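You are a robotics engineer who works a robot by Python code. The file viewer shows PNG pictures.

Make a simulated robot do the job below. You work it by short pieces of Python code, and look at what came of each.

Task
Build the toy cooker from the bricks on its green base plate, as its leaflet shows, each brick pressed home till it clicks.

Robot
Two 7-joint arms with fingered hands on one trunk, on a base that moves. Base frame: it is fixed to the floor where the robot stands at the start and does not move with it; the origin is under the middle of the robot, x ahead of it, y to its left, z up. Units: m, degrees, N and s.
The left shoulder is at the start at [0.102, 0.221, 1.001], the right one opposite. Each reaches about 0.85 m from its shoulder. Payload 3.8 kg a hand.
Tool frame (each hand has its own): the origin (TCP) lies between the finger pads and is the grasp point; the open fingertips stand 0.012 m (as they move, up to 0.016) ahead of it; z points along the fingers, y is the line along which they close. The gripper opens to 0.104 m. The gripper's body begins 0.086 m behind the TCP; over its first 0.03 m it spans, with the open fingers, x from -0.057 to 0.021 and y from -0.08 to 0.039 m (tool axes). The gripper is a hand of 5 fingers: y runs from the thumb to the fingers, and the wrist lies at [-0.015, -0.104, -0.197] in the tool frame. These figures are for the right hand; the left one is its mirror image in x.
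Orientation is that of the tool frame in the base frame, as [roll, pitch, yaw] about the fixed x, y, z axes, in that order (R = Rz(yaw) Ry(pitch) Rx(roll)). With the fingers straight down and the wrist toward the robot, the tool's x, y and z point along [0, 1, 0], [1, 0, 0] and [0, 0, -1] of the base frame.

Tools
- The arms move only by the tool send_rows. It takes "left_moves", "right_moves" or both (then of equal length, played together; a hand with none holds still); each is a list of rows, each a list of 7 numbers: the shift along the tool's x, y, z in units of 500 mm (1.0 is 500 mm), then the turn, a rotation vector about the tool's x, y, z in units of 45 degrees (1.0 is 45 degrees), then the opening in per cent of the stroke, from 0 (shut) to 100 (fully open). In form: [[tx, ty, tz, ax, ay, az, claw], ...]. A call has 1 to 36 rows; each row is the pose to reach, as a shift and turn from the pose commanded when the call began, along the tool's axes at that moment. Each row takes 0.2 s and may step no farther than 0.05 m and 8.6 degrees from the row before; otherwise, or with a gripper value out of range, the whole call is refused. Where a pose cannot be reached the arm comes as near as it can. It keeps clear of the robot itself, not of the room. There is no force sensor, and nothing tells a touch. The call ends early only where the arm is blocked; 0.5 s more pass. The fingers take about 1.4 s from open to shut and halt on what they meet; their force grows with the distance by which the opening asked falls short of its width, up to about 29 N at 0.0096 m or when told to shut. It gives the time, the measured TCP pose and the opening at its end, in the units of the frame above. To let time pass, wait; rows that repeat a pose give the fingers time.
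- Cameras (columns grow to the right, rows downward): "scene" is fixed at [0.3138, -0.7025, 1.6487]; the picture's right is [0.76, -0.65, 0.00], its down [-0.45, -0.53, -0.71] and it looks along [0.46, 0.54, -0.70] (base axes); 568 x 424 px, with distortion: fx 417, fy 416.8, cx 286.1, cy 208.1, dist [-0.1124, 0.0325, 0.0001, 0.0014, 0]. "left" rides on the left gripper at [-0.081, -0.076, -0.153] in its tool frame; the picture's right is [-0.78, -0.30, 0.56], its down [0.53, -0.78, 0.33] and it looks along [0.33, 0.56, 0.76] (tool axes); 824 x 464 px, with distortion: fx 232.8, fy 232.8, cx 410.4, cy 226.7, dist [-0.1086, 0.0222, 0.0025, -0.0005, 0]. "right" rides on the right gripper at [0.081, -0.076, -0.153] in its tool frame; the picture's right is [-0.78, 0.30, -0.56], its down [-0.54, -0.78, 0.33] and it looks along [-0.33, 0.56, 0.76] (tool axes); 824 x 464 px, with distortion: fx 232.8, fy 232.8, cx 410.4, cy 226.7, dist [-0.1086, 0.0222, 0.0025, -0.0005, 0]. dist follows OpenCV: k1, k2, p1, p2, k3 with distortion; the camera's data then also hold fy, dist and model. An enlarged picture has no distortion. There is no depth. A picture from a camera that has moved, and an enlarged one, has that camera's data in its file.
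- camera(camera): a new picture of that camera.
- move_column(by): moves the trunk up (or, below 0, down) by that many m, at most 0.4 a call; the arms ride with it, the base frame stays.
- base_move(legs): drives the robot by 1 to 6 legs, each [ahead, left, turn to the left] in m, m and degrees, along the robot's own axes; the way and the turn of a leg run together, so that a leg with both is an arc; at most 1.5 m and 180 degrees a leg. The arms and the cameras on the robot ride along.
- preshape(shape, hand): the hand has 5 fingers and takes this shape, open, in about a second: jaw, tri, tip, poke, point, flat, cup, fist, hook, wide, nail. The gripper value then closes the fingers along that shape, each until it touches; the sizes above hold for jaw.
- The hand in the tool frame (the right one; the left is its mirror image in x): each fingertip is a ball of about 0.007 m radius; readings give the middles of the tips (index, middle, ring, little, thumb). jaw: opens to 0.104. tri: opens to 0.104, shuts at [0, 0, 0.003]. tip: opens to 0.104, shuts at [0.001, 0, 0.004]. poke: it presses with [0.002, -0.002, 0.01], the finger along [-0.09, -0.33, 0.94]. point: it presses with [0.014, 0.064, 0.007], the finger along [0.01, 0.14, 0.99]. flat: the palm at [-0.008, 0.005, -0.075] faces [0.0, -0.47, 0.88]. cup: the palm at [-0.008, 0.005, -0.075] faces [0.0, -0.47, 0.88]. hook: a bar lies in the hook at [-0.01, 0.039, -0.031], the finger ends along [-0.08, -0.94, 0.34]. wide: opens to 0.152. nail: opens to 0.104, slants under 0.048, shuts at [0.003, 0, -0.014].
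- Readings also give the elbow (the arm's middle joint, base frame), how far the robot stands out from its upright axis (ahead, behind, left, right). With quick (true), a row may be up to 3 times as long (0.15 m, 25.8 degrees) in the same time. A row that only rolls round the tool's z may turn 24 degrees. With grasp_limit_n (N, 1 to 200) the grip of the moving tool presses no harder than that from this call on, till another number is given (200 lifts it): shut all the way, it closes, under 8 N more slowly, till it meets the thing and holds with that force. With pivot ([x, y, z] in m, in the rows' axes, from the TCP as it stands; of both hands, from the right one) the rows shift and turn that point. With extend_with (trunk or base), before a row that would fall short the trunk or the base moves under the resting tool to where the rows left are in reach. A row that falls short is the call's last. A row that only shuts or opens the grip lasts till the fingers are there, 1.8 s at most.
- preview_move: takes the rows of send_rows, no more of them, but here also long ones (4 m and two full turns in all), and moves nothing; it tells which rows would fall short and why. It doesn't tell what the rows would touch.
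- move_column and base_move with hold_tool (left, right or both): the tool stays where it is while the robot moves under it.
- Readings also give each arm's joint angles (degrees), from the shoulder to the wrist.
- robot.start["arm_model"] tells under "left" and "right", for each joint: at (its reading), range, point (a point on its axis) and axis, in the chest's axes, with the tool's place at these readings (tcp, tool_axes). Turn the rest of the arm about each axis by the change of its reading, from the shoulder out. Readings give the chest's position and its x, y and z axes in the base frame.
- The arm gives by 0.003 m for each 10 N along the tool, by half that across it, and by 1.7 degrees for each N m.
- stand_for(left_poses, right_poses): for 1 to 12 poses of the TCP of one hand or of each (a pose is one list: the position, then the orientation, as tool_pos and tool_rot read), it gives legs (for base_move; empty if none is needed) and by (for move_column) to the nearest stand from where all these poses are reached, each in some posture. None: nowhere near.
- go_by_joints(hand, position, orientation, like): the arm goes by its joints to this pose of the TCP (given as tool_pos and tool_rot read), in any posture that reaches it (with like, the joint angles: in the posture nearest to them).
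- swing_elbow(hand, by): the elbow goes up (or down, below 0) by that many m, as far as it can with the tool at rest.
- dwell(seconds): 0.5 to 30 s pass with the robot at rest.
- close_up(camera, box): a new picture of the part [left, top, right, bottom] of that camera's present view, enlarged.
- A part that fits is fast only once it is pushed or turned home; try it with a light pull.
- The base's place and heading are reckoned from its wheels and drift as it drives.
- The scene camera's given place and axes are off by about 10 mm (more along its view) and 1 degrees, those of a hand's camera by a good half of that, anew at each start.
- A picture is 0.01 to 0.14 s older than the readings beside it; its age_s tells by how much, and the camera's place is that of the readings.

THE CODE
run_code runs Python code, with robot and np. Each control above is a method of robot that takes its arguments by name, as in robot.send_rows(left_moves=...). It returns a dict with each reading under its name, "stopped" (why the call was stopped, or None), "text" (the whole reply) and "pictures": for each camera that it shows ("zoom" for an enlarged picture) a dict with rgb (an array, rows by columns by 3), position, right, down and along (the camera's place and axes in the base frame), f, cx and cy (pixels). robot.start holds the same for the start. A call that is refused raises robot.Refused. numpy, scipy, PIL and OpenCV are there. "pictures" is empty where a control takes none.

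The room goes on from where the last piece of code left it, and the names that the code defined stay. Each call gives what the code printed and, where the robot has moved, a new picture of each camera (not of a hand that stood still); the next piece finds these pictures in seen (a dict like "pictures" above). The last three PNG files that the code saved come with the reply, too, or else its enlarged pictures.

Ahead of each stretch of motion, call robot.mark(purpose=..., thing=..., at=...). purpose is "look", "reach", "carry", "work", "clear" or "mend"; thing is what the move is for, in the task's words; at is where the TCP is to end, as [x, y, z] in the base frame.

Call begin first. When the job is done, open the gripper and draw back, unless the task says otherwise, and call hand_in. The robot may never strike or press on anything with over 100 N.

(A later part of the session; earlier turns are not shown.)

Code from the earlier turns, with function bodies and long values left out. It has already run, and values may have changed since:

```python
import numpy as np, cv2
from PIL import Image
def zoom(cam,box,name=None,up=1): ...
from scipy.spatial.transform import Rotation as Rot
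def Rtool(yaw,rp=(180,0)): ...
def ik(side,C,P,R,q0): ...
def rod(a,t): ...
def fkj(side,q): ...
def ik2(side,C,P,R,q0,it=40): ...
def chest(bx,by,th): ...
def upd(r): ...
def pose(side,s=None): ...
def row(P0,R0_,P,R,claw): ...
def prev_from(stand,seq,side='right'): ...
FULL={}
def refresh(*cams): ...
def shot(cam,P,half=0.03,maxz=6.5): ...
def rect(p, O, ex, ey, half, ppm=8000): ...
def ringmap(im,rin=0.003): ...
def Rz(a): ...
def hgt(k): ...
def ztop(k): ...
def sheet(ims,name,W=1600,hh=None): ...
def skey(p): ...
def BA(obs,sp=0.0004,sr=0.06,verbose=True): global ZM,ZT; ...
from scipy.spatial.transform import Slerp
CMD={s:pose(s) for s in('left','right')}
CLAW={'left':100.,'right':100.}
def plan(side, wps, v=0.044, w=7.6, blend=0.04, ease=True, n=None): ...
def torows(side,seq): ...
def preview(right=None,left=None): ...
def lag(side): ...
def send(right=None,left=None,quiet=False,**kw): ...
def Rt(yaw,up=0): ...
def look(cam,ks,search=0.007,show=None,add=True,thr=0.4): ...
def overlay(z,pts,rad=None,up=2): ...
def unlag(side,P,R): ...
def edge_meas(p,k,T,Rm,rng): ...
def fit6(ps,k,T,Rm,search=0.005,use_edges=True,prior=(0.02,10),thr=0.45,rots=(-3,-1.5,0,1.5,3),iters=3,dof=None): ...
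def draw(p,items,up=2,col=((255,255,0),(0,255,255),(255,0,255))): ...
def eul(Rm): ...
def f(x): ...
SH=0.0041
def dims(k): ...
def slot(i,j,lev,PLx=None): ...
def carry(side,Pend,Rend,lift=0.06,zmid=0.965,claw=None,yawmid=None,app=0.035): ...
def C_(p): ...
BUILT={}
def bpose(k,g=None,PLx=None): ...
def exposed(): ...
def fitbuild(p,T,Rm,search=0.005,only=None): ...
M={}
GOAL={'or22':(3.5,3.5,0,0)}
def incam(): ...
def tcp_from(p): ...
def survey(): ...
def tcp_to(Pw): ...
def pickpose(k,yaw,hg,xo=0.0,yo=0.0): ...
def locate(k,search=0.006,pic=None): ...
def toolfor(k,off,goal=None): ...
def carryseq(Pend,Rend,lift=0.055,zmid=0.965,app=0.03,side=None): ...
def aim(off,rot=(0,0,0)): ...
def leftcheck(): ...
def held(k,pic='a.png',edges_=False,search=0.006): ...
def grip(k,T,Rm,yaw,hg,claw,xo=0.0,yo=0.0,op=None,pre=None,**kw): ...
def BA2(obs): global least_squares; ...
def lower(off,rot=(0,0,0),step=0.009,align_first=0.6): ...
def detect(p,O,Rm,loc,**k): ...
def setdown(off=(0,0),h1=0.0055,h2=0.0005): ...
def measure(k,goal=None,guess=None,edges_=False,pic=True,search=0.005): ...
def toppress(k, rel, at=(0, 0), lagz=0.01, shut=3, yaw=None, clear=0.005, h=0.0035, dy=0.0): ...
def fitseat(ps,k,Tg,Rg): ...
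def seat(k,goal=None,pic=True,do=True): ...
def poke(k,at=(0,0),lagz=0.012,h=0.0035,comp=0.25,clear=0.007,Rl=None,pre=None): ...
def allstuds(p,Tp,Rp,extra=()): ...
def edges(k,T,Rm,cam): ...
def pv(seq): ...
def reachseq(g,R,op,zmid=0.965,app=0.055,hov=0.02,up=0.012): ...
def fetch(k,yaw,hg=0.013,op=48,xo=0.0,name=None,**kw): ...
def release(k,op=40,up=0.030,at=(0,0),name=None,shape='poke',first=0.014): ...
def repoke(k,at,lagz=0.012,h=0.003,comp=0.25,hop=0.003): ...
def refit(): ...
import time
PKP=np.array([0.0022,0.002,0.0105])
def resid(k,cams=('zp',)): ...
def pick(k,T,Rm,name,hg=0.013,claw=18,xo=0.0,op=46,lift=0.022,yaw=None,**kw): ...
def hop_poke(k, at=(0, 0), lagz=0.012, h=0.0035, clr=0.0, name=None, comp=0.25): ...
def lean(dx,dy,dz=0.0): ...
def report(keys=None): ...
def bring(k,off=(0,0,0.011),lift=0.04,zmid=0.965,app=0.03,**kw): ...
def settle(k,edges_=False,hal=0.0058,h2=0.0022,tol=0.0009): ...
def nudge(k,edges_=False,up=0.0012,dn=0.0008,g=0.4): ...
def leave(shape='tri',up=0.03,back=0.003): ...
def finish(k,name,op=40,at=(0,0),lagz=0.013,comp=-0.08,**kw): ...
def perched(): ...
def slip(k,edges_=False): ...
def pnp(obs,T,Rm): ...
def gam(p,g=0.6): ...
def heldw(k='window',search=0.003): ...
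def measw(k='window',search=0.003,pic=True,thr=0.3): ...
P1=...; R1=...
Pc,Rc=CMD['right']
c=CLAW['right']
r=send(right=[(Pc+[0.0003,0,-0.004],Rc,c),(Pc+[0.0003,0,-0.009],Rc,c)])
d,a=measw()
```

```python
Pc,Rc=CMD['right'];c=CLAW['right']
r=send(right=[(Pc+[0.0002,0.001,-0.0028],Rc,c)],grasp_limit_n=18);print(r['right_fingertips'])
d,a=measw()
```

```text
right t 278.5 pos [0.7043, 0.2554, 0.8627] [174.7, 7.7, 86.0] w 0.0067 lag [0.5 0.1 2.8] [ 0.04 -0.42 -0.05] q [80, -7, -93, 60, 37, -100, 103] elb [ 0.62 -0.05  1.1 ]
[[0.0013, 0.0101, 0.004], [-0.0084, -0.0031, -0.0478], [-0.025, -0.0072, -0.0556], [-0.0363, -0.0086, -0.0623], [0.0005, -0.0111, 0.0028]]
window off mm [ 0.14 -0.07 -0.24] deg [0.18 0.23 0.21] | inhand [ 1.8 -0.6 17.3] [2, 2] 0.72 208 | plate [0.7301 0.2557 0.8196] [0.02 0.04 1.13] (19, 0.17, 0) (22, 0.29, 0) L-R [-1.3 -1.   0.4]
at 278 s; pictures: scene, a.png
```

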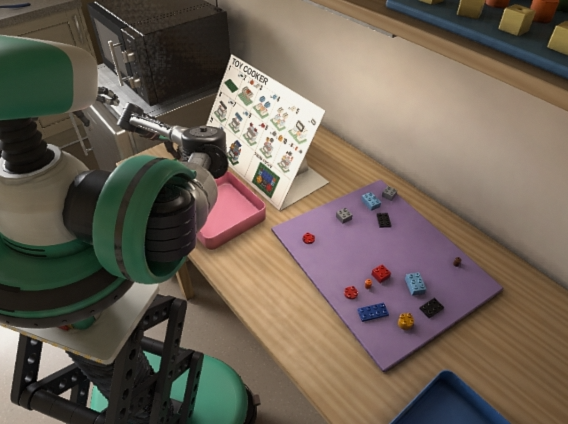

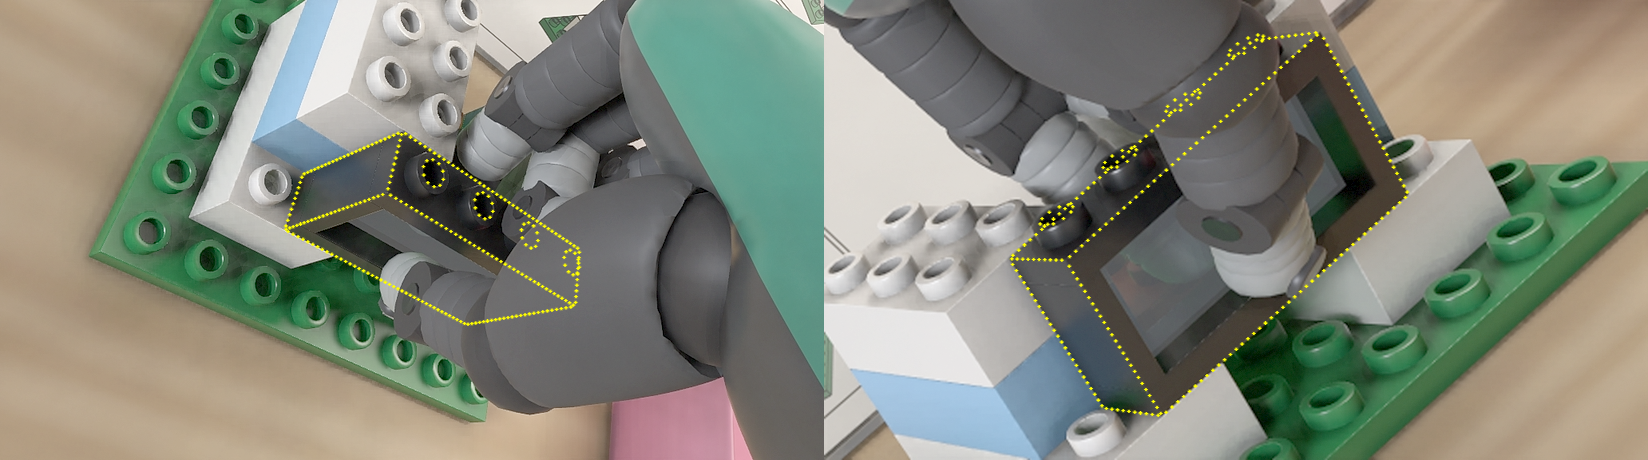

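```python
Pc,Rc=CMD['right'];c=CLAW['right'];Pu=Pc+[0,0,0.0075]
robot.mark(purpose='clear',thing='window brick',at=(Pu+[0,0,0.05]).tolist())
Rl=Rt(88)
send(right=[(Pu,Rc,c),(Pu,Rc,26),(Pu+[0,0,0.012],Rc,28),(Pu+[0,0,0.032],Slerp([0,1],Rot.from_matrix([Rc,Rl]))(0.4).as_matrix(),30),(Pu+[0,0,0.048],Rl,32)])
print(survey())
Tg,Rg=bpose('window',GOAL['window'],(M['Tp'],M['Rp']));P,R=M['tcp'];M['inh']=(R.T@(Tg-P),R.T@Rg)
d,a=measw(search=0.001)
```

```text
right t 280.4 pos [0.7062, 0.2551, 0.9155] [179.8, 0.0, 88.1] w 0.0335 lag [ 2.4 -0.2  0.1] [-0.01 -0.2   0.1 ] q [83, 2, -87, 74, 41, -100, 105] elb [ 0.66 -0.08  1.12]
plate [0.7297 0.2553 0.8186] [0.15 0.1  1.2 ] (23, 0.1, 0) (25, 0.26, 0) L-R [ 0.6 -1.4  0.7]
window off mm [ 0.04 -0.11 -0.33] deg [-0.04  0.19  0.05] | inhand [-0.5 -0.3 70.6] [2, 4] 0.98 236 | plate [0.7297 0.2553 0.8186] [0.15 0.11 1.19] (24, 0.15, 0) (25, 0.24, 0) L-R [ 0.5 -1.3  0.7]
at 280 s; pictures: scene, right, a.png
```

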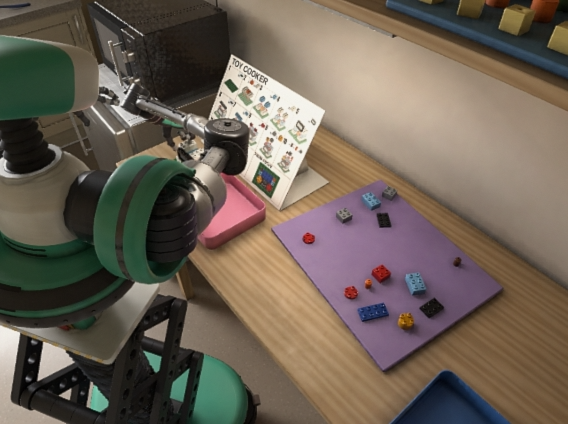

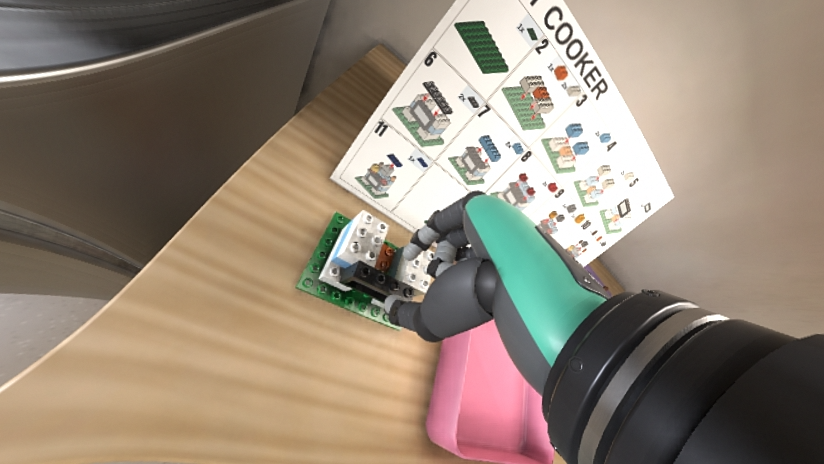

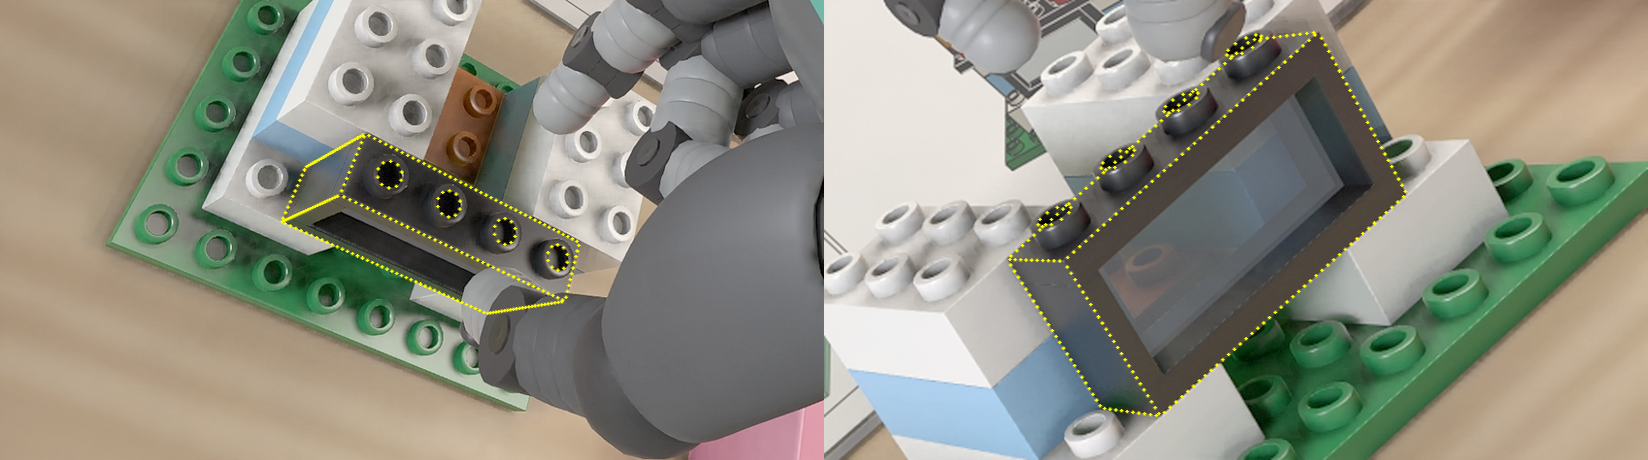

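```python
BUILT['window']=GOAL['window']
z1=zoom('right',[380,60,520,160]);z2=zoom('right',[430,115,550,205])
def rot(im,a):
    return np.array(Image.fromarray(im).rotate(a,Image.BICUBIC,expand=True))
sheet([rot(z1['rgb'],55),rot(z2['rgb'],55)],'a.png',W=1700)
z3=zoom('right',[470,130,660,260]);Image.fromarray(rot(z3['rgb'],55)).save('b.png')
```

```text
at 280 s; pictures: a.png, b.png
```

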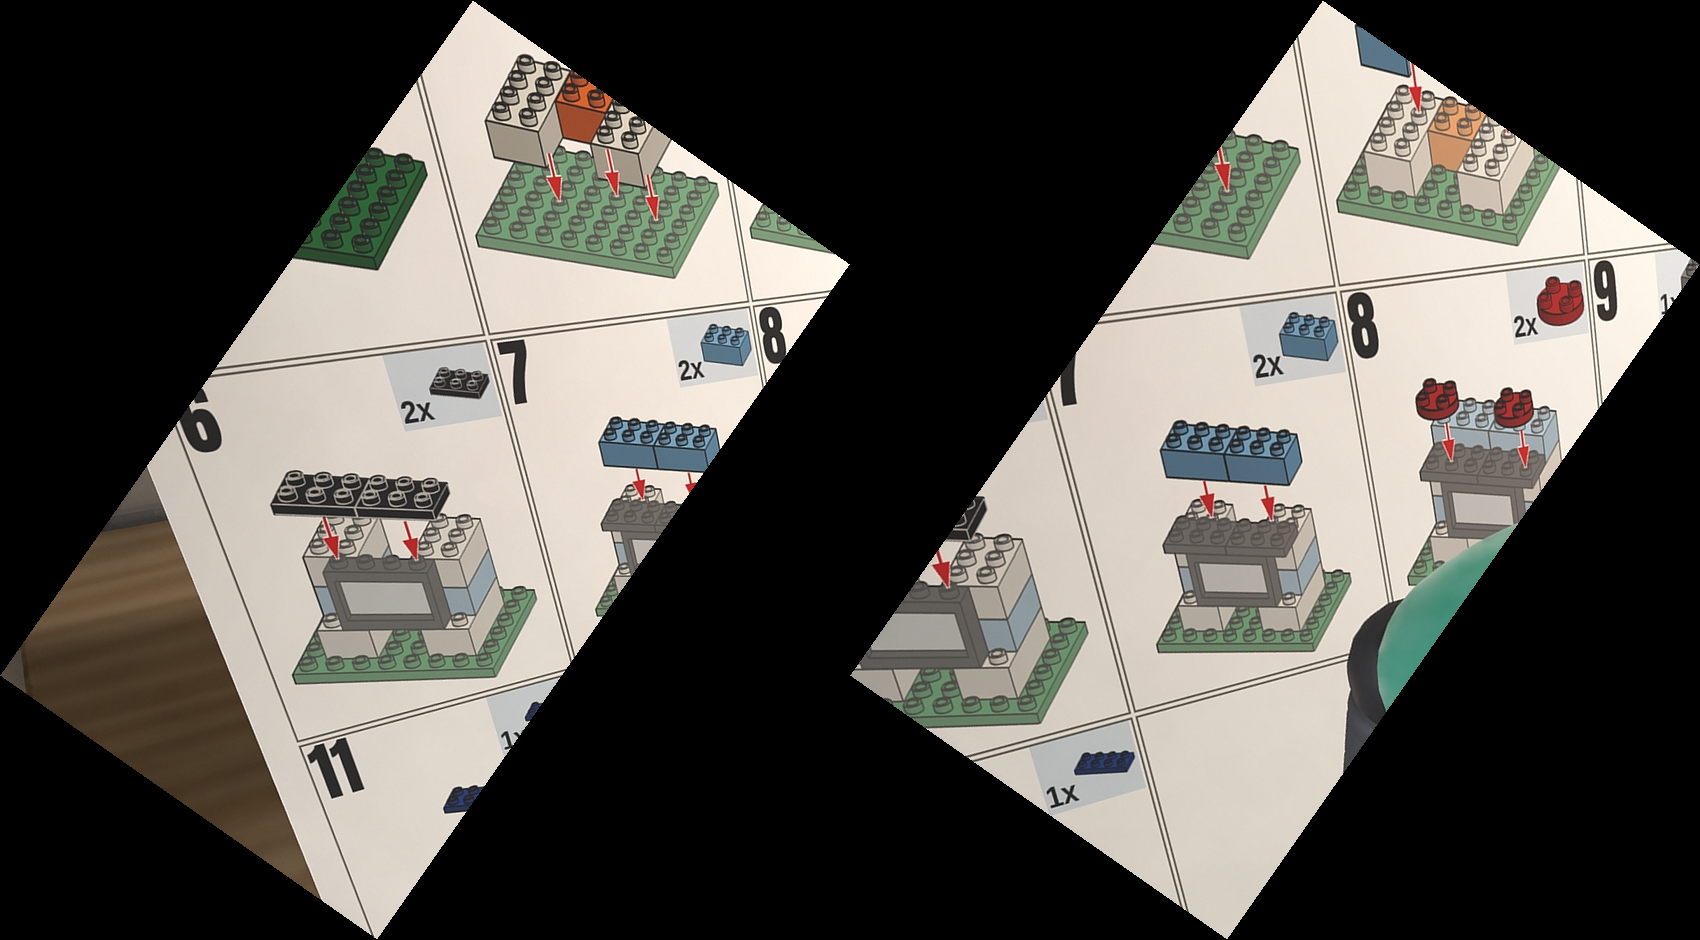

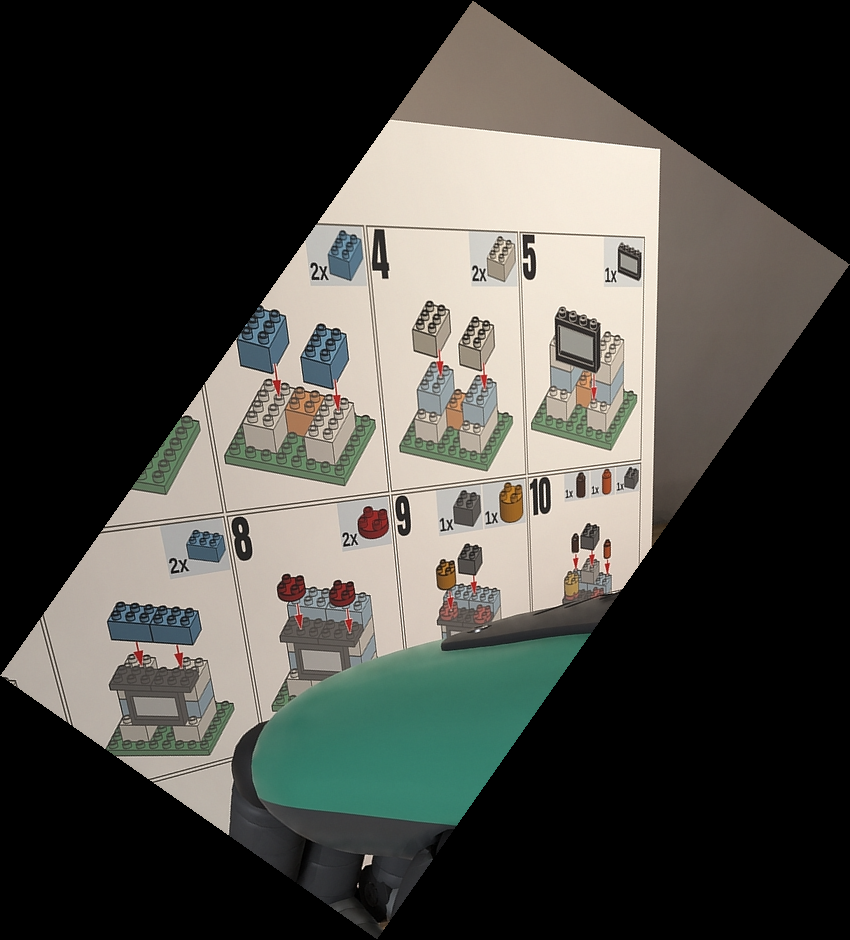

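```python
g,R=pickpose('blackA',52,0.010,xo=-0.012)
robot.mark(purpose='reach',thing='black 2x3 plate',at=g.tolist())
r=upd(robot.preshape(shape='nail',hand='right'));CLAW['right']=100.;print(r['right_fingertips'])
seq=reachseq(g,R,42,hov=0.022);pv(seq)
r=send(right=seq);print(r['right_fingertips'],r['right_width'])
leftcheck()
T,Rm=locate('blackA',pic='a.png')
```

```text
[[-0.0003, 0.0583, 0.0016], [-0.0091, -0.0032, -0.0475], [-0.025, -0.0072, -0.0556], [-0.0363, -0.0086, -0.0623], [-0.0007, -0.0595, 0.0007]]
right t 286.3 pos [0.993, -0.2983, 0.8614] [180.0, 0.2, 52.2] w 0.0434 lag [ 3.7 -0.4 -2.5] [-0.16  0.12  0.2 ] q [71, 79, -82, 90, 47, -72, 94] elb [ 0.66 -0.45  1.15]
[[0.0009, 0.029, -0.0141], [-0.0091, -0.0032, -0.0475], [-0.025, -0.0072, -0.0556], [-0.0352, -0.0087, -0.0624], [0.0014, -0.029, -0.015]] 0.0434
plate by left cam [0.7305 0.2537 0.8194] [ 0.03 -0.01  1.12] (33, 0.27, 0)
blackA at [ 0.9967 -0.2886  0.8318] [ 5.0000e-02 -1.0000e-02 -1.2838e+02] vs [  0.9967  -0.2884 231.5746] [6] 0.05 tcp-cmd [ 3.2  0.4 -2.1]
at 286 s; pictures: scene, right, a.png
```

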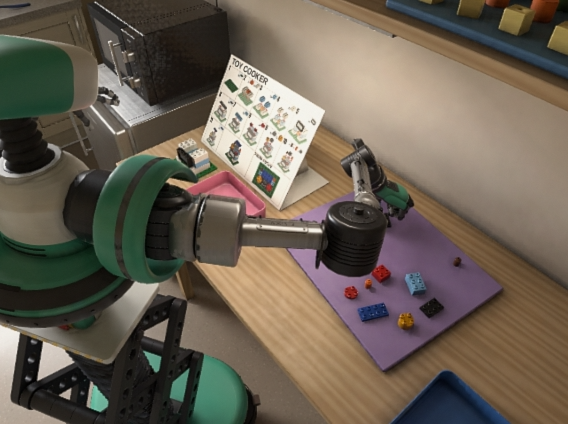

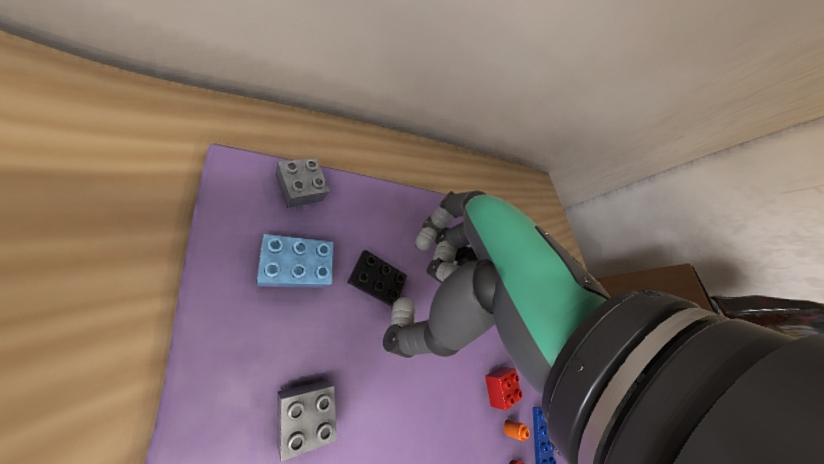

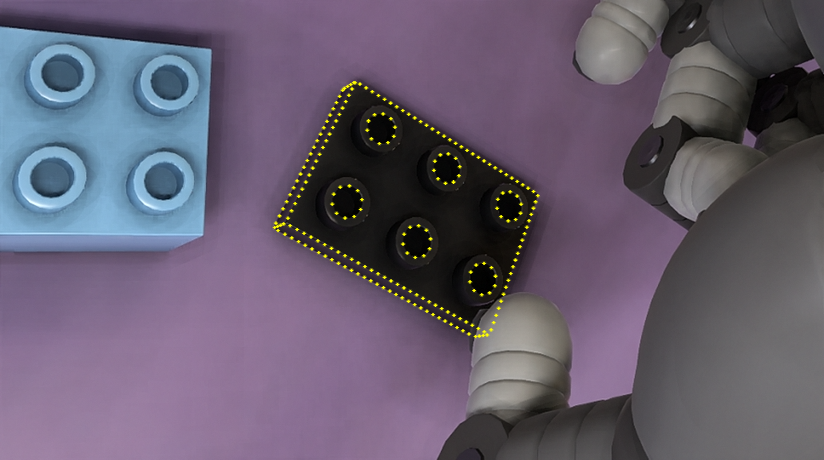

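```python
GOAL['blackA']=(2,1.5,3,-90)
def ngrip(k,T,Rm,hg=-0.0072,xo=0.0,claw=0,lim=5,yaw=None,op=None):
    y0=eul(CMD['right'][1])[2];yb=eul(Rm)[2]
    if yaw is None: yaw=y0+((yb-y0+45)%90-45)
    R=Rt(yaw);gw=T+[0,0,hg]+R[:,0]*(xo-0.001);Pg=tcp_to(gw)
    Rg=R@M['tcp'][1].T@CMD['right'][1];Rg=Slerp([0,1],Rot.from_matrix([CMD['right'][1],Rg]))(0.7).as_matrix()
    op=op or CLAW['right'];P0=CMD['right'][0]
    r=send(right=[(np.r_[Pg[:2],0.45*P0[2]+0.55*Pg[2]],Rg,op),(Pg+[0,0,0.004],Rg,op),(Pg,Rg,op),(Pg,Rg,claw)],grasp_limit_n=lim);print(r['right_fingertips'])
    refresh('right');zb=gam(shot('right',T+[0,0,hgt(k)*.7],max(dims(k)[:2])/2+0.010))
    T,Rm,info=fit6([zb],k,T,Rm,use_edges=False,search=0.005);P,R=tcp_from(zb);M['tcp']=(P,R)
    M['inh']=(R.T@(T-P),R.T@Rm);print(k,'gripped',np.round(T,4),eul(Rm),'inhand',np.round(M['inh'][0]*1e3,1),info['ns'],info['rs'])
    Image.fromarray(draw(zb,[(k,T,Rm)],1)).save('b.png');return T,Rm
T1_,Rm1=ngrip('blackA',T,Rm,xo=-0.012)
```

```text
right t 288.4 pos [0.9867, -0.2987, 0.8263] [179.9, -0.1, 51.7] w 0.0273 lag [ 1.3  0.5 -0.4] [-0.02 -0.04  0.14] q [67, 77, -83, 88, 45, -69, 98] elb [ 0.66 -0.44  1.14]
[[0.0015, 0.0186, -0.0139], [-0.0091, -0.0032, -0.0475], [-0.025, -0.0072, -0.0556], [-0.0352, -0.0087, -0.0624], [0.0021, -0.0236, -0.0151]]
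blackA gripped [ 0.9962 -0.2866  0.8316] [-6.000e-02 -0.000e+00 -1.291e+02] inhand [13.6 -0.9 -6.4] [6] 0.03
at 288 s; pictures: scene, right, b.png
```

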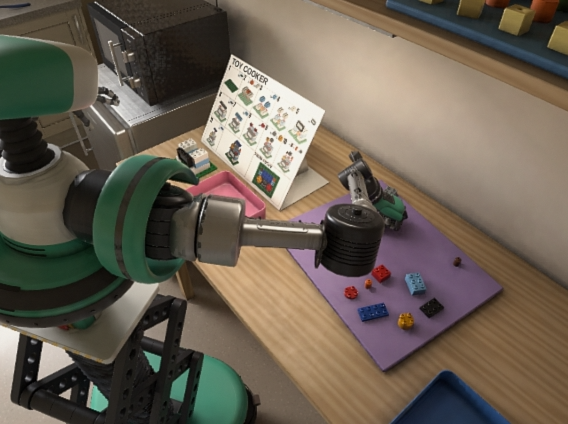

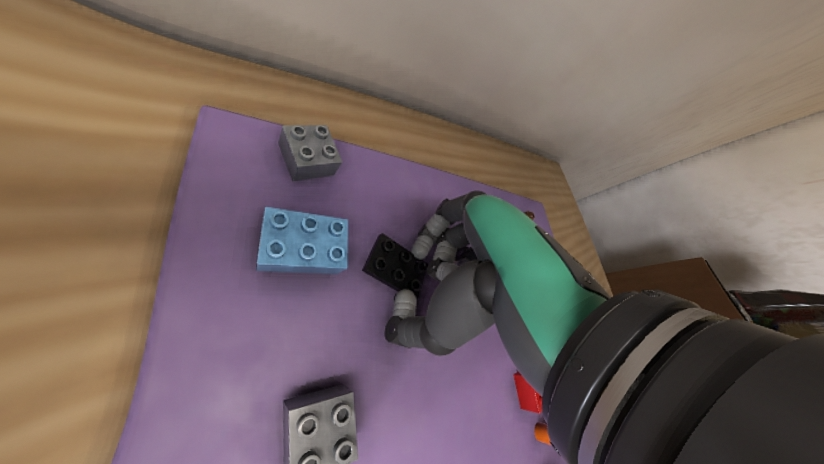

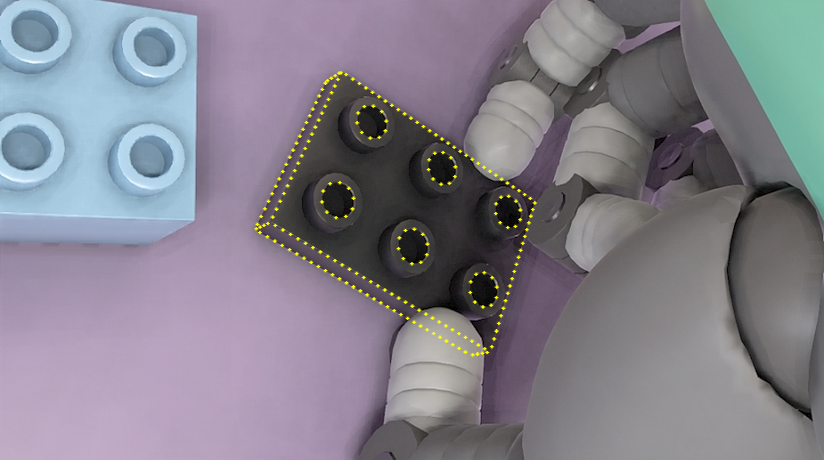

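```python
P0,R0_=CMD['right']
robot.mark(purpose='carry',thing='black 2x3 plate',at=(slot(2.75,1.5,3)).tolist())
r=send(right=[(P0+[0,0,0.008],R0_,0),(P0+[0,0,0.016],R0_,0)]);print(r['right_fingertips'])
def held2(k,search=0.006,edges_=False,pic='a.png'):
    refresh('right');P,R=tcp_from(FULL['right']);T,Rm=P+R@M['inh'][0],R@M['inh'][1]
    zb=gam(shot('right',T+Rm[:,2]*hgt(k)*.7,max(dims(k)[:2])/2+0.012))
    T,Rm,info=fit6([zb],k,T,Rm,use_edges=edges_,search=search);M['tcp']=(P,R)
    M['inh']=(R.T@(T-P),R.T@Rm);print(k,'held',np.round(T,4),eul(Rm),'inhand',np.round(M['inh'][0]*1e3,1),info['ns'],info['rs'])
    Image.fromarray(draw(zb,[(k,T,Rm)],1)).save(pic);return T,Rm,info
T,Rm,info=held2('blackA')
```

```text
right t 289.3 pos [0.9868, -0.2987, 0.8415] [179.9, 0.0, 51.8] w 0.0259 lag [ 1.4  0.5 -1.2] [-0.1   0.02  0.24] q [68, 78, -82, 89, 45, -71, 97] elb [ 0.66 -0.44  1.15]
[[0.0015, 0.0202, -0.015], [-0.0091, -0.0029, -0.0553], [-0.0251, -0.0071, -0.0622], [-0.035, -0.0078, -0.0668], [0.004, -0.0237, -0.0142]]
blackA held [ 0.9935 -0.2881  0.8446] [   1.22   -5.51 -130.14] inhand [13.8  0.1 -3.7] [6] 0.04
at 289 s; pictures: scene, right, a.png
```

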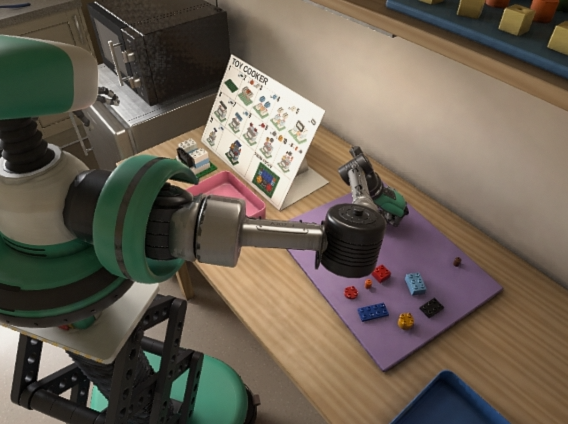

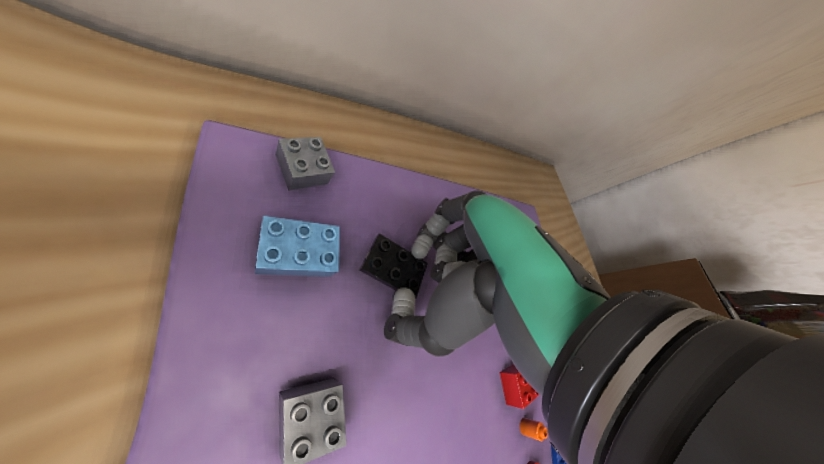

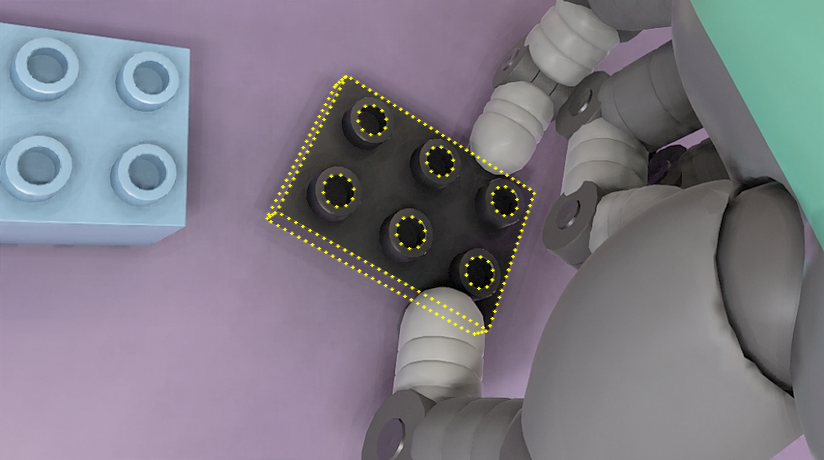

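```python
time.sleep(2.0)
T,Rm,info=held2('blackA');r=robot.camera(camera='right');print(r['time'],r['right_fingertips'],r['right_width'])
```

```text
blackA held [ 0.9935 -0.288   0.8445] [   1.05   -5.52 -130.2 ] inhand [13.8  0.  -3.7] [6] 0.06
Traceback (most recent call last):
  File "code135", line 2, in <module>
    T,Rm,info=held2('blackA');r=robot.camera(camera='right');print(r['time'],r['right_fingertips'],r['right_width'])
                                                                   ~^^^^^^^^
KeyError: 'time'
at 289 s; pictures: a.png
```

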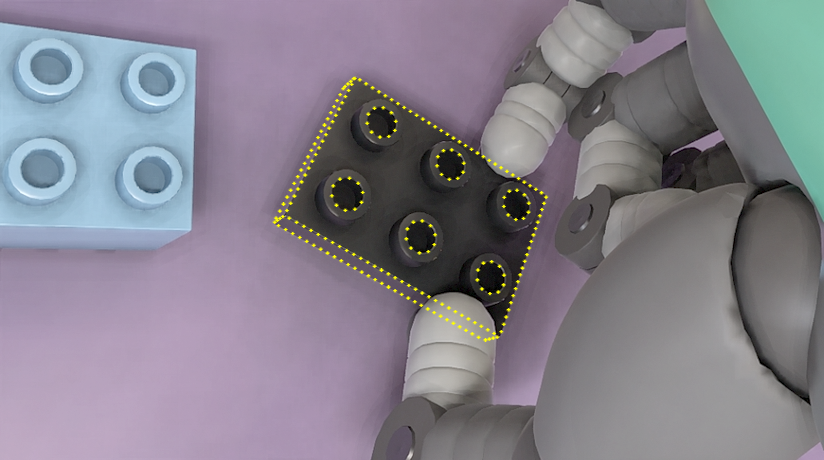

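```python
P0,R0_=CMD['right']
r=send(right=[(P0+[0,0,0.008],R0_,0),(P0+[0,0,0.018],R0_,0)]);print(r['right_fingertips'])
T,Rm,info=held2('blackA')
Ph,Rh=toolfor('blackA',[0,0,0.014]);print(Ph,eul(Rh))
```

```text
right t 290.1 pos [0.9859, -0.2997, 0.8591] [179.9, 0.0, 51.7] w 0.0259 lag [ 0.5 -0.5 -1.6] [-0.1   0.02  0.14] q [69, 79, -81, 91, 46, -73, 95] elb [ 0.65 -0.45  1.15]
[[0.0015, 0.0202, -0.015], [-0.0086, -0.0033, -0.0565], [-0.0248, -0.0056, -0.0639], [-0.0365, -0.0066, -0.0688], [0.0022, -0.0224, -0.0142]]
blackA held [ 0.9942 -0.2884  0.8634] [   0.73   -5.97 -128.83] inhand [13.5 -0.2 -3.7] [6] 0.06
[0.71369103 0.26588592 0.89262329] [-179.26   -5.76   91.67]
at 290 s; pictures: scene, right, a.png
```

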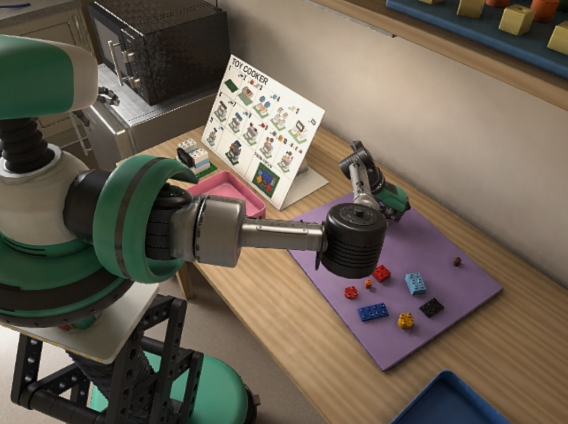

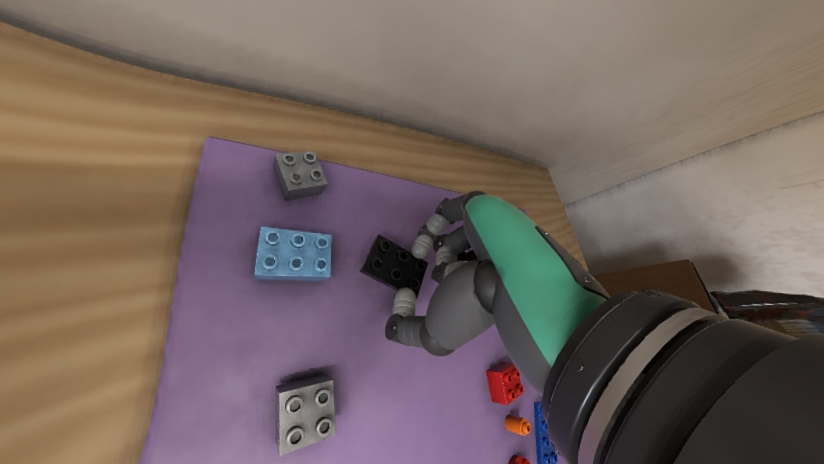

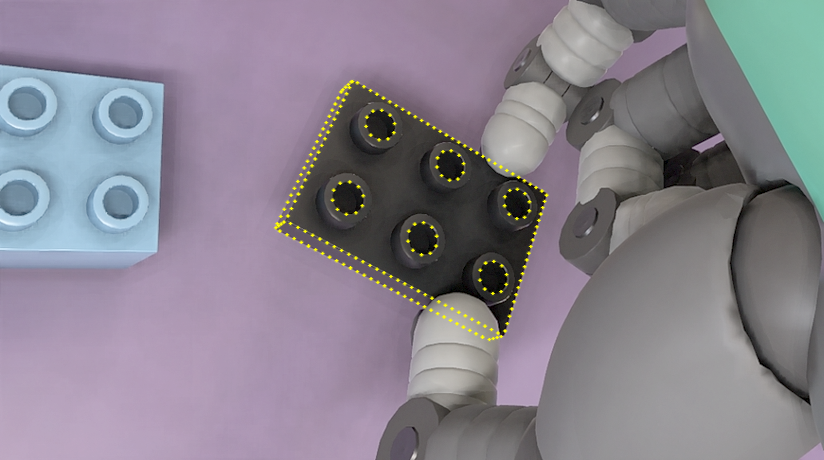

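```python
def meas2(k,search=0.005,pic=True,thr=0.4,edges_=True,hb=None):
    s=survey();P,R=M['tcp'];T,Rm=P+R@M['inh'][0],R@M['inh'][1]
    hb=hb or max(dims(k)[:2])/2+0.010;Rp=M['Rp']
    zb=gam(shot('right',T+Rm[:,2]*hgt(k)*.6,hb));zl=gam(shot('left',T+Rm[:,2]*hgt(k)*.5,max(hb,0.035)));zl['fix']=M['zl']['fix']
    T,Rm,info=fit6([zb],k,T,Rm,use_edges=False,search=search,thr=thr,rots=(-4,-2,0,2,4));T1,Rm1=T,Rm
    for it in range(2): T,Rm,info=fit6([zb,zl],k,T,Rm,use_edges=edges_,search=0.0012 if it==0 else 0.0008,thr=thr,rots=(0,))
    Tg,Rg=bpose(k,GOAL[k],(M['Tp'],Rp));d=Rp.T@(T-Tg);a=np.degrees(Rot.from_matrix(Rp.T@Rm@Rg.T@Rp).as_rotvec())
    M.update(inh=(R.T@(T-P),R.T@Rm),T=T,Rm=Rm,Tg=Tg,Rg=Rg,d=d,a=a,zb=zb,zl2=zl,k=k,info=info)
    print(k,'off mm',np.round(d*1e3,2),'deg',np.round(a,2),'(right only',np.round(Rp.T@(T1-Tg)*1e3,1),') inhand',np.round(M['inh'][0]*1e3,1),info['ns'],info['rs'],info['ne'],'|',s)
    if pic: sheet([draw(zb,[(k,T,Rm)],1),draw(zl,[(k,T,Rm)],1)],'a.png',W=1700)
    return d,a
seq=carryseq(Ph,Rh,lift=0.04,app=0.03)[1:];pv(seq);send(right=seq)
d,a=meas2('blackA')
```

```text
right t 294.4 pos [0.7146, 0.2669, 0.8925] [-179.1, -5.7, 91.9] w 0.0259 lag [ 0.9  1.  -0.1] [-0.07  0.15  0.24] q [80, 5, -86, 76, 38, -91, 105] elb [ 0.67 -0.1   1.11]
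blackA off mm [ 1.52  0.39 11.34] deg [-6.49  0.19  0.26] (right only [ 1.7  0.4 11.1] ) inhand [12.9  0.2 -1.7] [6, 5] 0.52 157 | plate [0.7273 0.2564 0.8191] [0.15 0.08 1.22] (14, 0.14, 0) (19, 0.23, 0) L-R [ 2.7 -2.3  0.5]
at 294 s; pictures: scene, right, a.png
```

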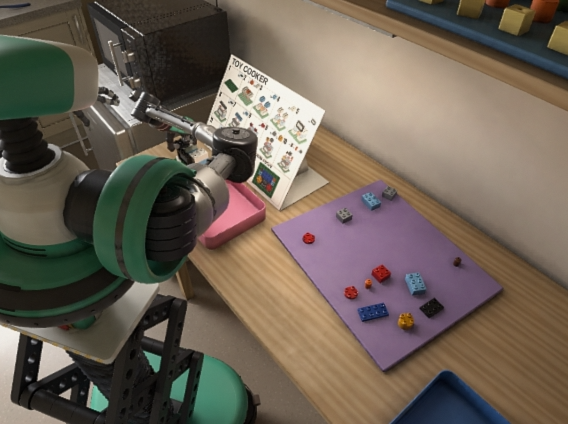

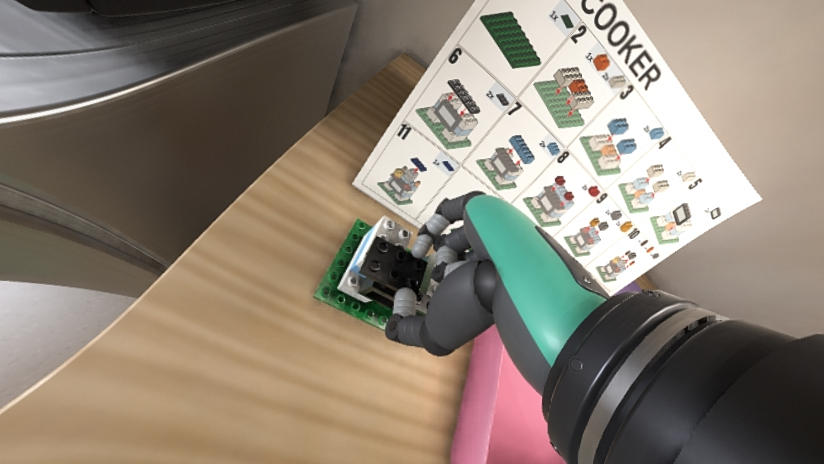

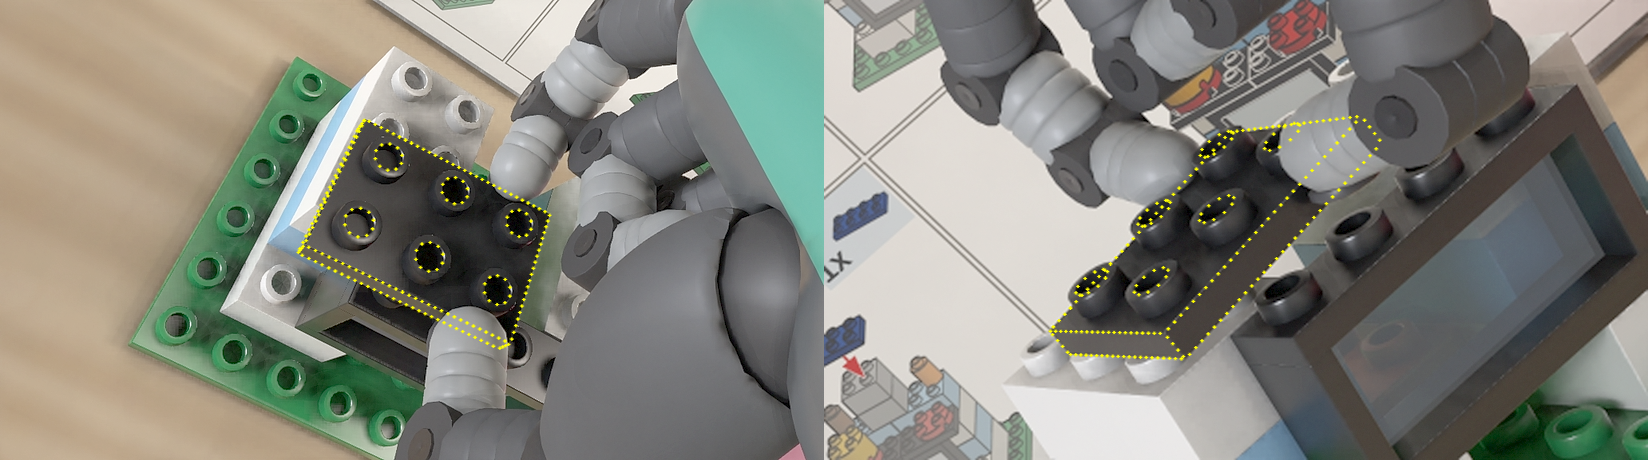

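```python
c=0
P1,R1=aim([0,0,0.007],rot=(M['a'][0]*.8,0,0));send(right=[(P1,R1,c)],quiet=True);d,a=meas2('blackA',pic=False)
assert np.linalg.norm(d[:2])<0.0016
hp=d[2]-0.012*np.sin(np.radians(a[0]))   # height at the pinch
P1,R1=aim([0,-0.0002,d[2]-0.0015],rot=a*[1,.6,.6]);P2_,R2_=aim([0,-0.0002,d[2]-(hp-0.0028)],rot=a*[1,.6,.6])
send(right=[(P1,R1,c),(P2_,R2_,c)]);d,a=meas2('blackA')
```

```text
blackA off mm [-0.49  0.24  6.38] deg [-5.31  0.44 -0.36] (right only [-0.   0.   5.7] ) inhand [13.  -0.  -1.9] [6, 5] 0.42 151 | plate [0.7287 0.2564 0.8198] [0.17 0.14 1.14] (15, 0.15, 0) (21, 0.3, 0) L-R [ 1.6 -2.6 -0.2]
right t 295.6 pos [0.7132, 0.2636, 0.8825] [-179.5, -6.8, 91.4] w 0.026 lag [ 0.5 -1.5 -0.8] [-0.26  0.13 -0.2 ] q [79, 6, -87, 77, 36, -91, 106] elb [ 0.67 -0.1   1.1 ]
blackA off mm [-0.03 -0.18  3.36] deg [ 0.8   1.11 -0.02] (right only [ 0.  -0.2  3.4] ) inhand [13.7  0.1 -2.7] [6, 5] 0.76 167 | plate [0.7301 0.2559 0.8188] [0.14 0.04 1.06] (15, 0.1, 0) (21, 0.23, 1) L-R [ 0.6 -2.6  0.7]
at 296 s; pictures: scene, right, a.png
```

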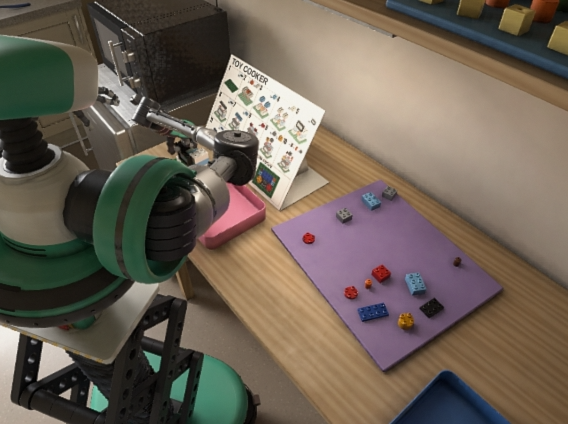

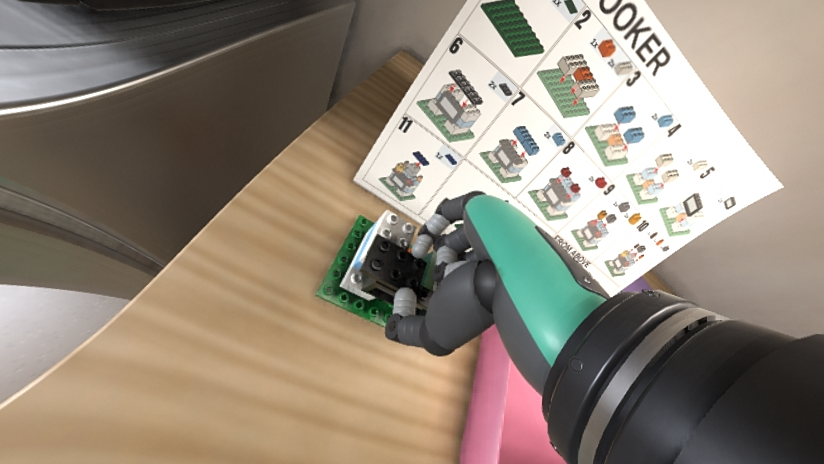

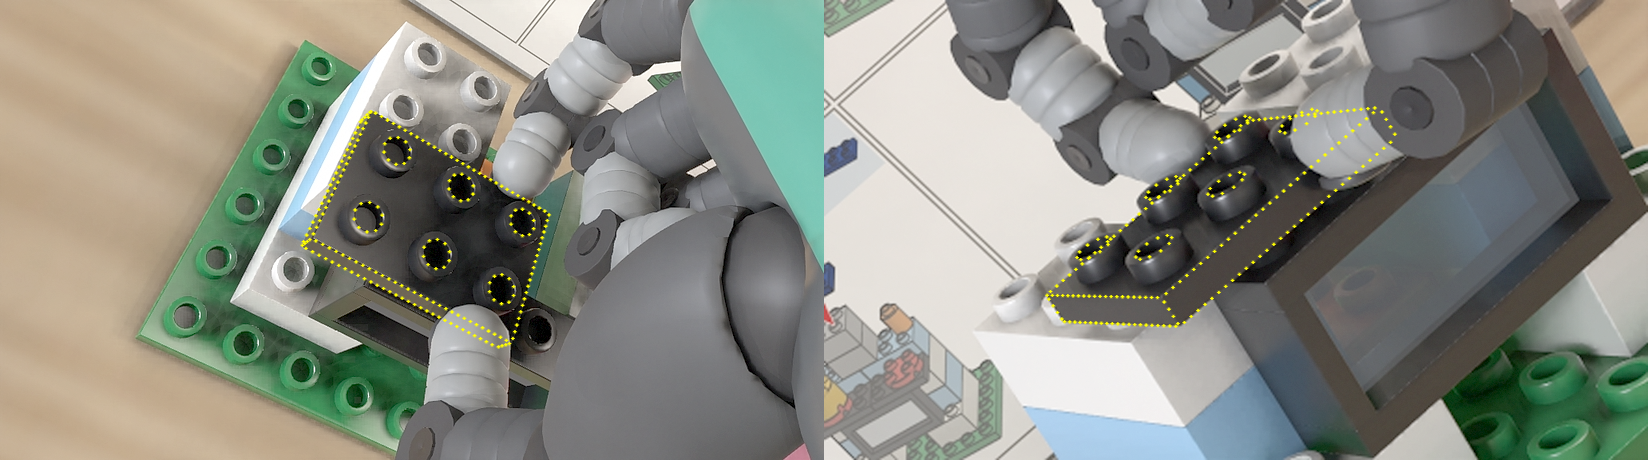

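```python
def seat2(k,pic=True,do=True,g=0.6):
    s=survey() if do else ''
    Tg,Rg=bpose(k,GOAL[k],(M['Tp'],M['Rp']));hb=max(dims(k)[:2])/2+0.008
    zb=gam(shot('right',Tg+[0,0,hgt(k)*.6],hb),g);zl=gam(shot('left',Tg+[0,0,hgt(k)*.5],max(hb,0.03)),g);zl['fix']=M['zl']['fix']
    T,Rm,info=fitseat([zb,zl],k,Tg,Rg);Rp=M['Rp']
    d=Rp.T@(T-Tg);a=np.degrees(Rot.from_matrix(Rp.T@Rm@Rg.T@Rp).as_rotvec())
    M.update(T=T,Rm=Rm,Tg=Tg,Rg=Rg,d=d,a=a,zb=zb,zl2=zl)
    print(k,'SEAT off mm',np.round(d*1e3,2),'deg',np.round(a,2),info['ns'],info['ne'],'tcp-slot',np.round(Rp.T@(M['tcp'][0]-Tg)*1e3,1),s)
    if pic: sheet([draw(zb,[(k,Tg,Rg)],1),draw(zl,[(k,Tg,Rg)],1)],'a.png',W=1700)
    return d,a
release('blackA',op=42,up=0.035,name='black 2x3 plate')
d,a=seat2('blackA')
```

```text
right t 297.9 pos [0.7109, 0.2765, 0.9183] [-179.8, -0.2, 91.8] w 0.0427 lag [ 0.3  0.1 -0. ] [0.19 0.21 0.18] q [83, -1, -85, 69, 40, -96, 99] elb [ 0.65 -0.07  1.12]
blackA SEAT off mm [-0.16  0.08  3.55] deg [ 1.78  1.4  -0.05] [3, 6] 158 tcp-slot [-2.3 -1.5 32.7] plate [0.7295 0.2554 0.8193] [ 0.26 -0.    1.21] (17, 0.18, 0) (27, 0.21, 0) L-R [ 0.9 -2.1  0.1]
at 299 s; pictures: scene, right, a.png
```

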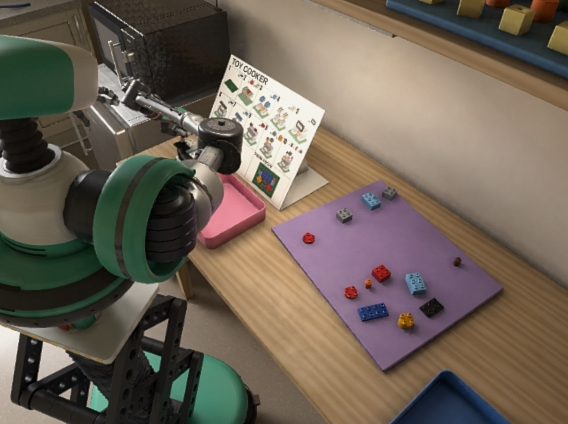

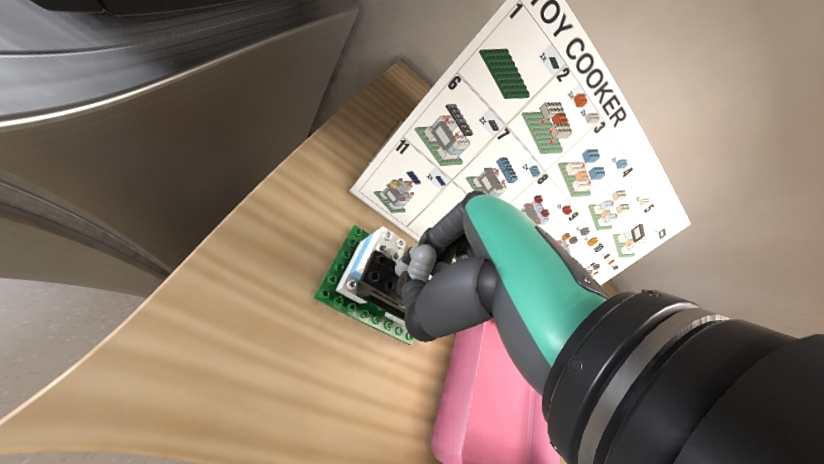

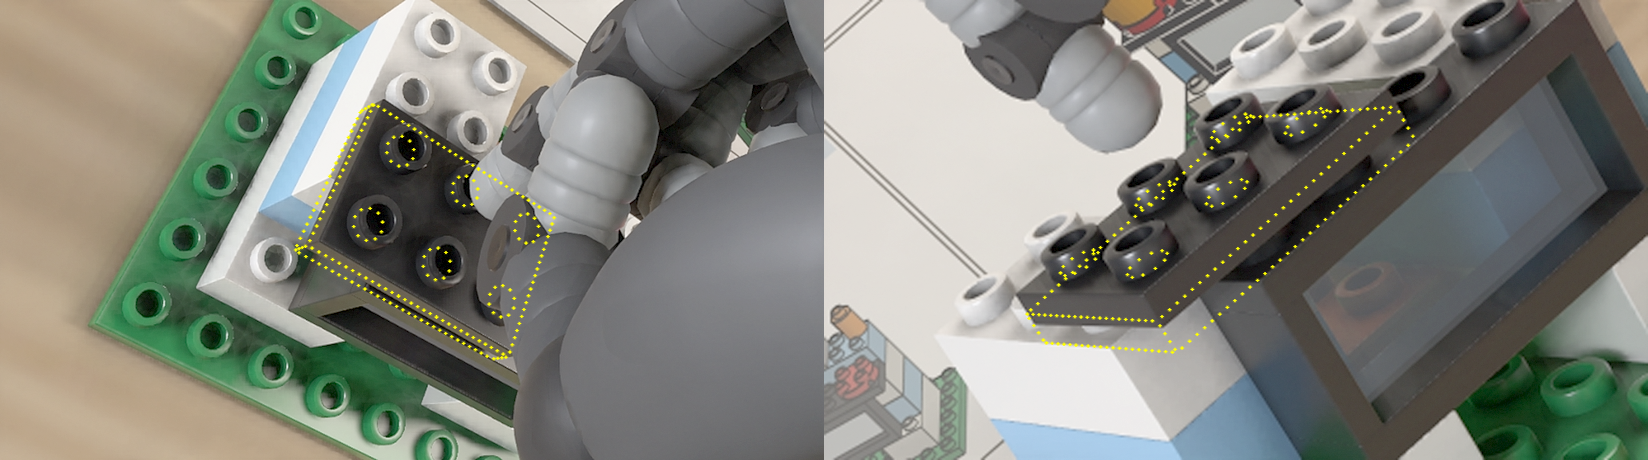

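```python
def poke(k,at=(0,0),lagz=0.012,h=0.0035,comp=-0.08,clear=0.007,Rl=None,pre=None):
    Pc,Rc=CMD['right'];Pw,Rw=M['tcp'];Rp=M['Rp'];Rl=Rc if Rl is None else Rl;c=CLAW['right']
    pt=M['Tg']+Rp@[at[0],at[1],0]+[0,0,hgt(k)]
    top=tcp_to(pt-Rl@PKP);ty=Rl[:,1]*[1,1,0]
    up=top+[0,0,h+SH+clear*.5]
    seq=(pre or [])+[(np.r_[up[:2],max(up[2]-0.001,(Pc[2]+up[2])/2-0.001)] if pre is None else up+[0,0,.003],Rl,c),(top+[0,0,h+0.001],Rl,c),(top+[0,0,-lagz*.35]-ty*comp*lagz*.45,Rl,c),(top+[0,0,-lagz]-ty*comp*lagz,Rl,c)]
    M['unload']=(top+[0,0,0.0],Rl);M['lastpt']=pt
    return send(right=seq,grasp_limit_n=200)
r=poke('blackA',lagz=0.010);print(r['right_fingertips'][0])
d,a=seat2('blackA')
```

```text
right t 300.8 pos [0.7141, 0.2763, 0.9001] [179.9, -0.8, 91.9] w 0.0 lag [2.4 0.5 7.6] [ 0.8  -0.08  0.28] q [82, -1, -87, 68, 39, -94, 100] elb [ 0.65 -0.07  1.12]
[0.0025, -0.0031, 0.0017]
blackA SEAT off mm [-0.15 -0.08 -0.3 ] deg [-0.15 -0.35 -0.38] [2, 4] 150 tcp-slot [ 0.3 -2.1 16.2] plate [0.7289 0.2557 0.8194] [0.22 0.02 1.23] (17, 0.22, 0) (28, 0.26, 0) L-R [-0.6 -1.6  0.6]
at 301 s; pictures: scene, right, a.png
```

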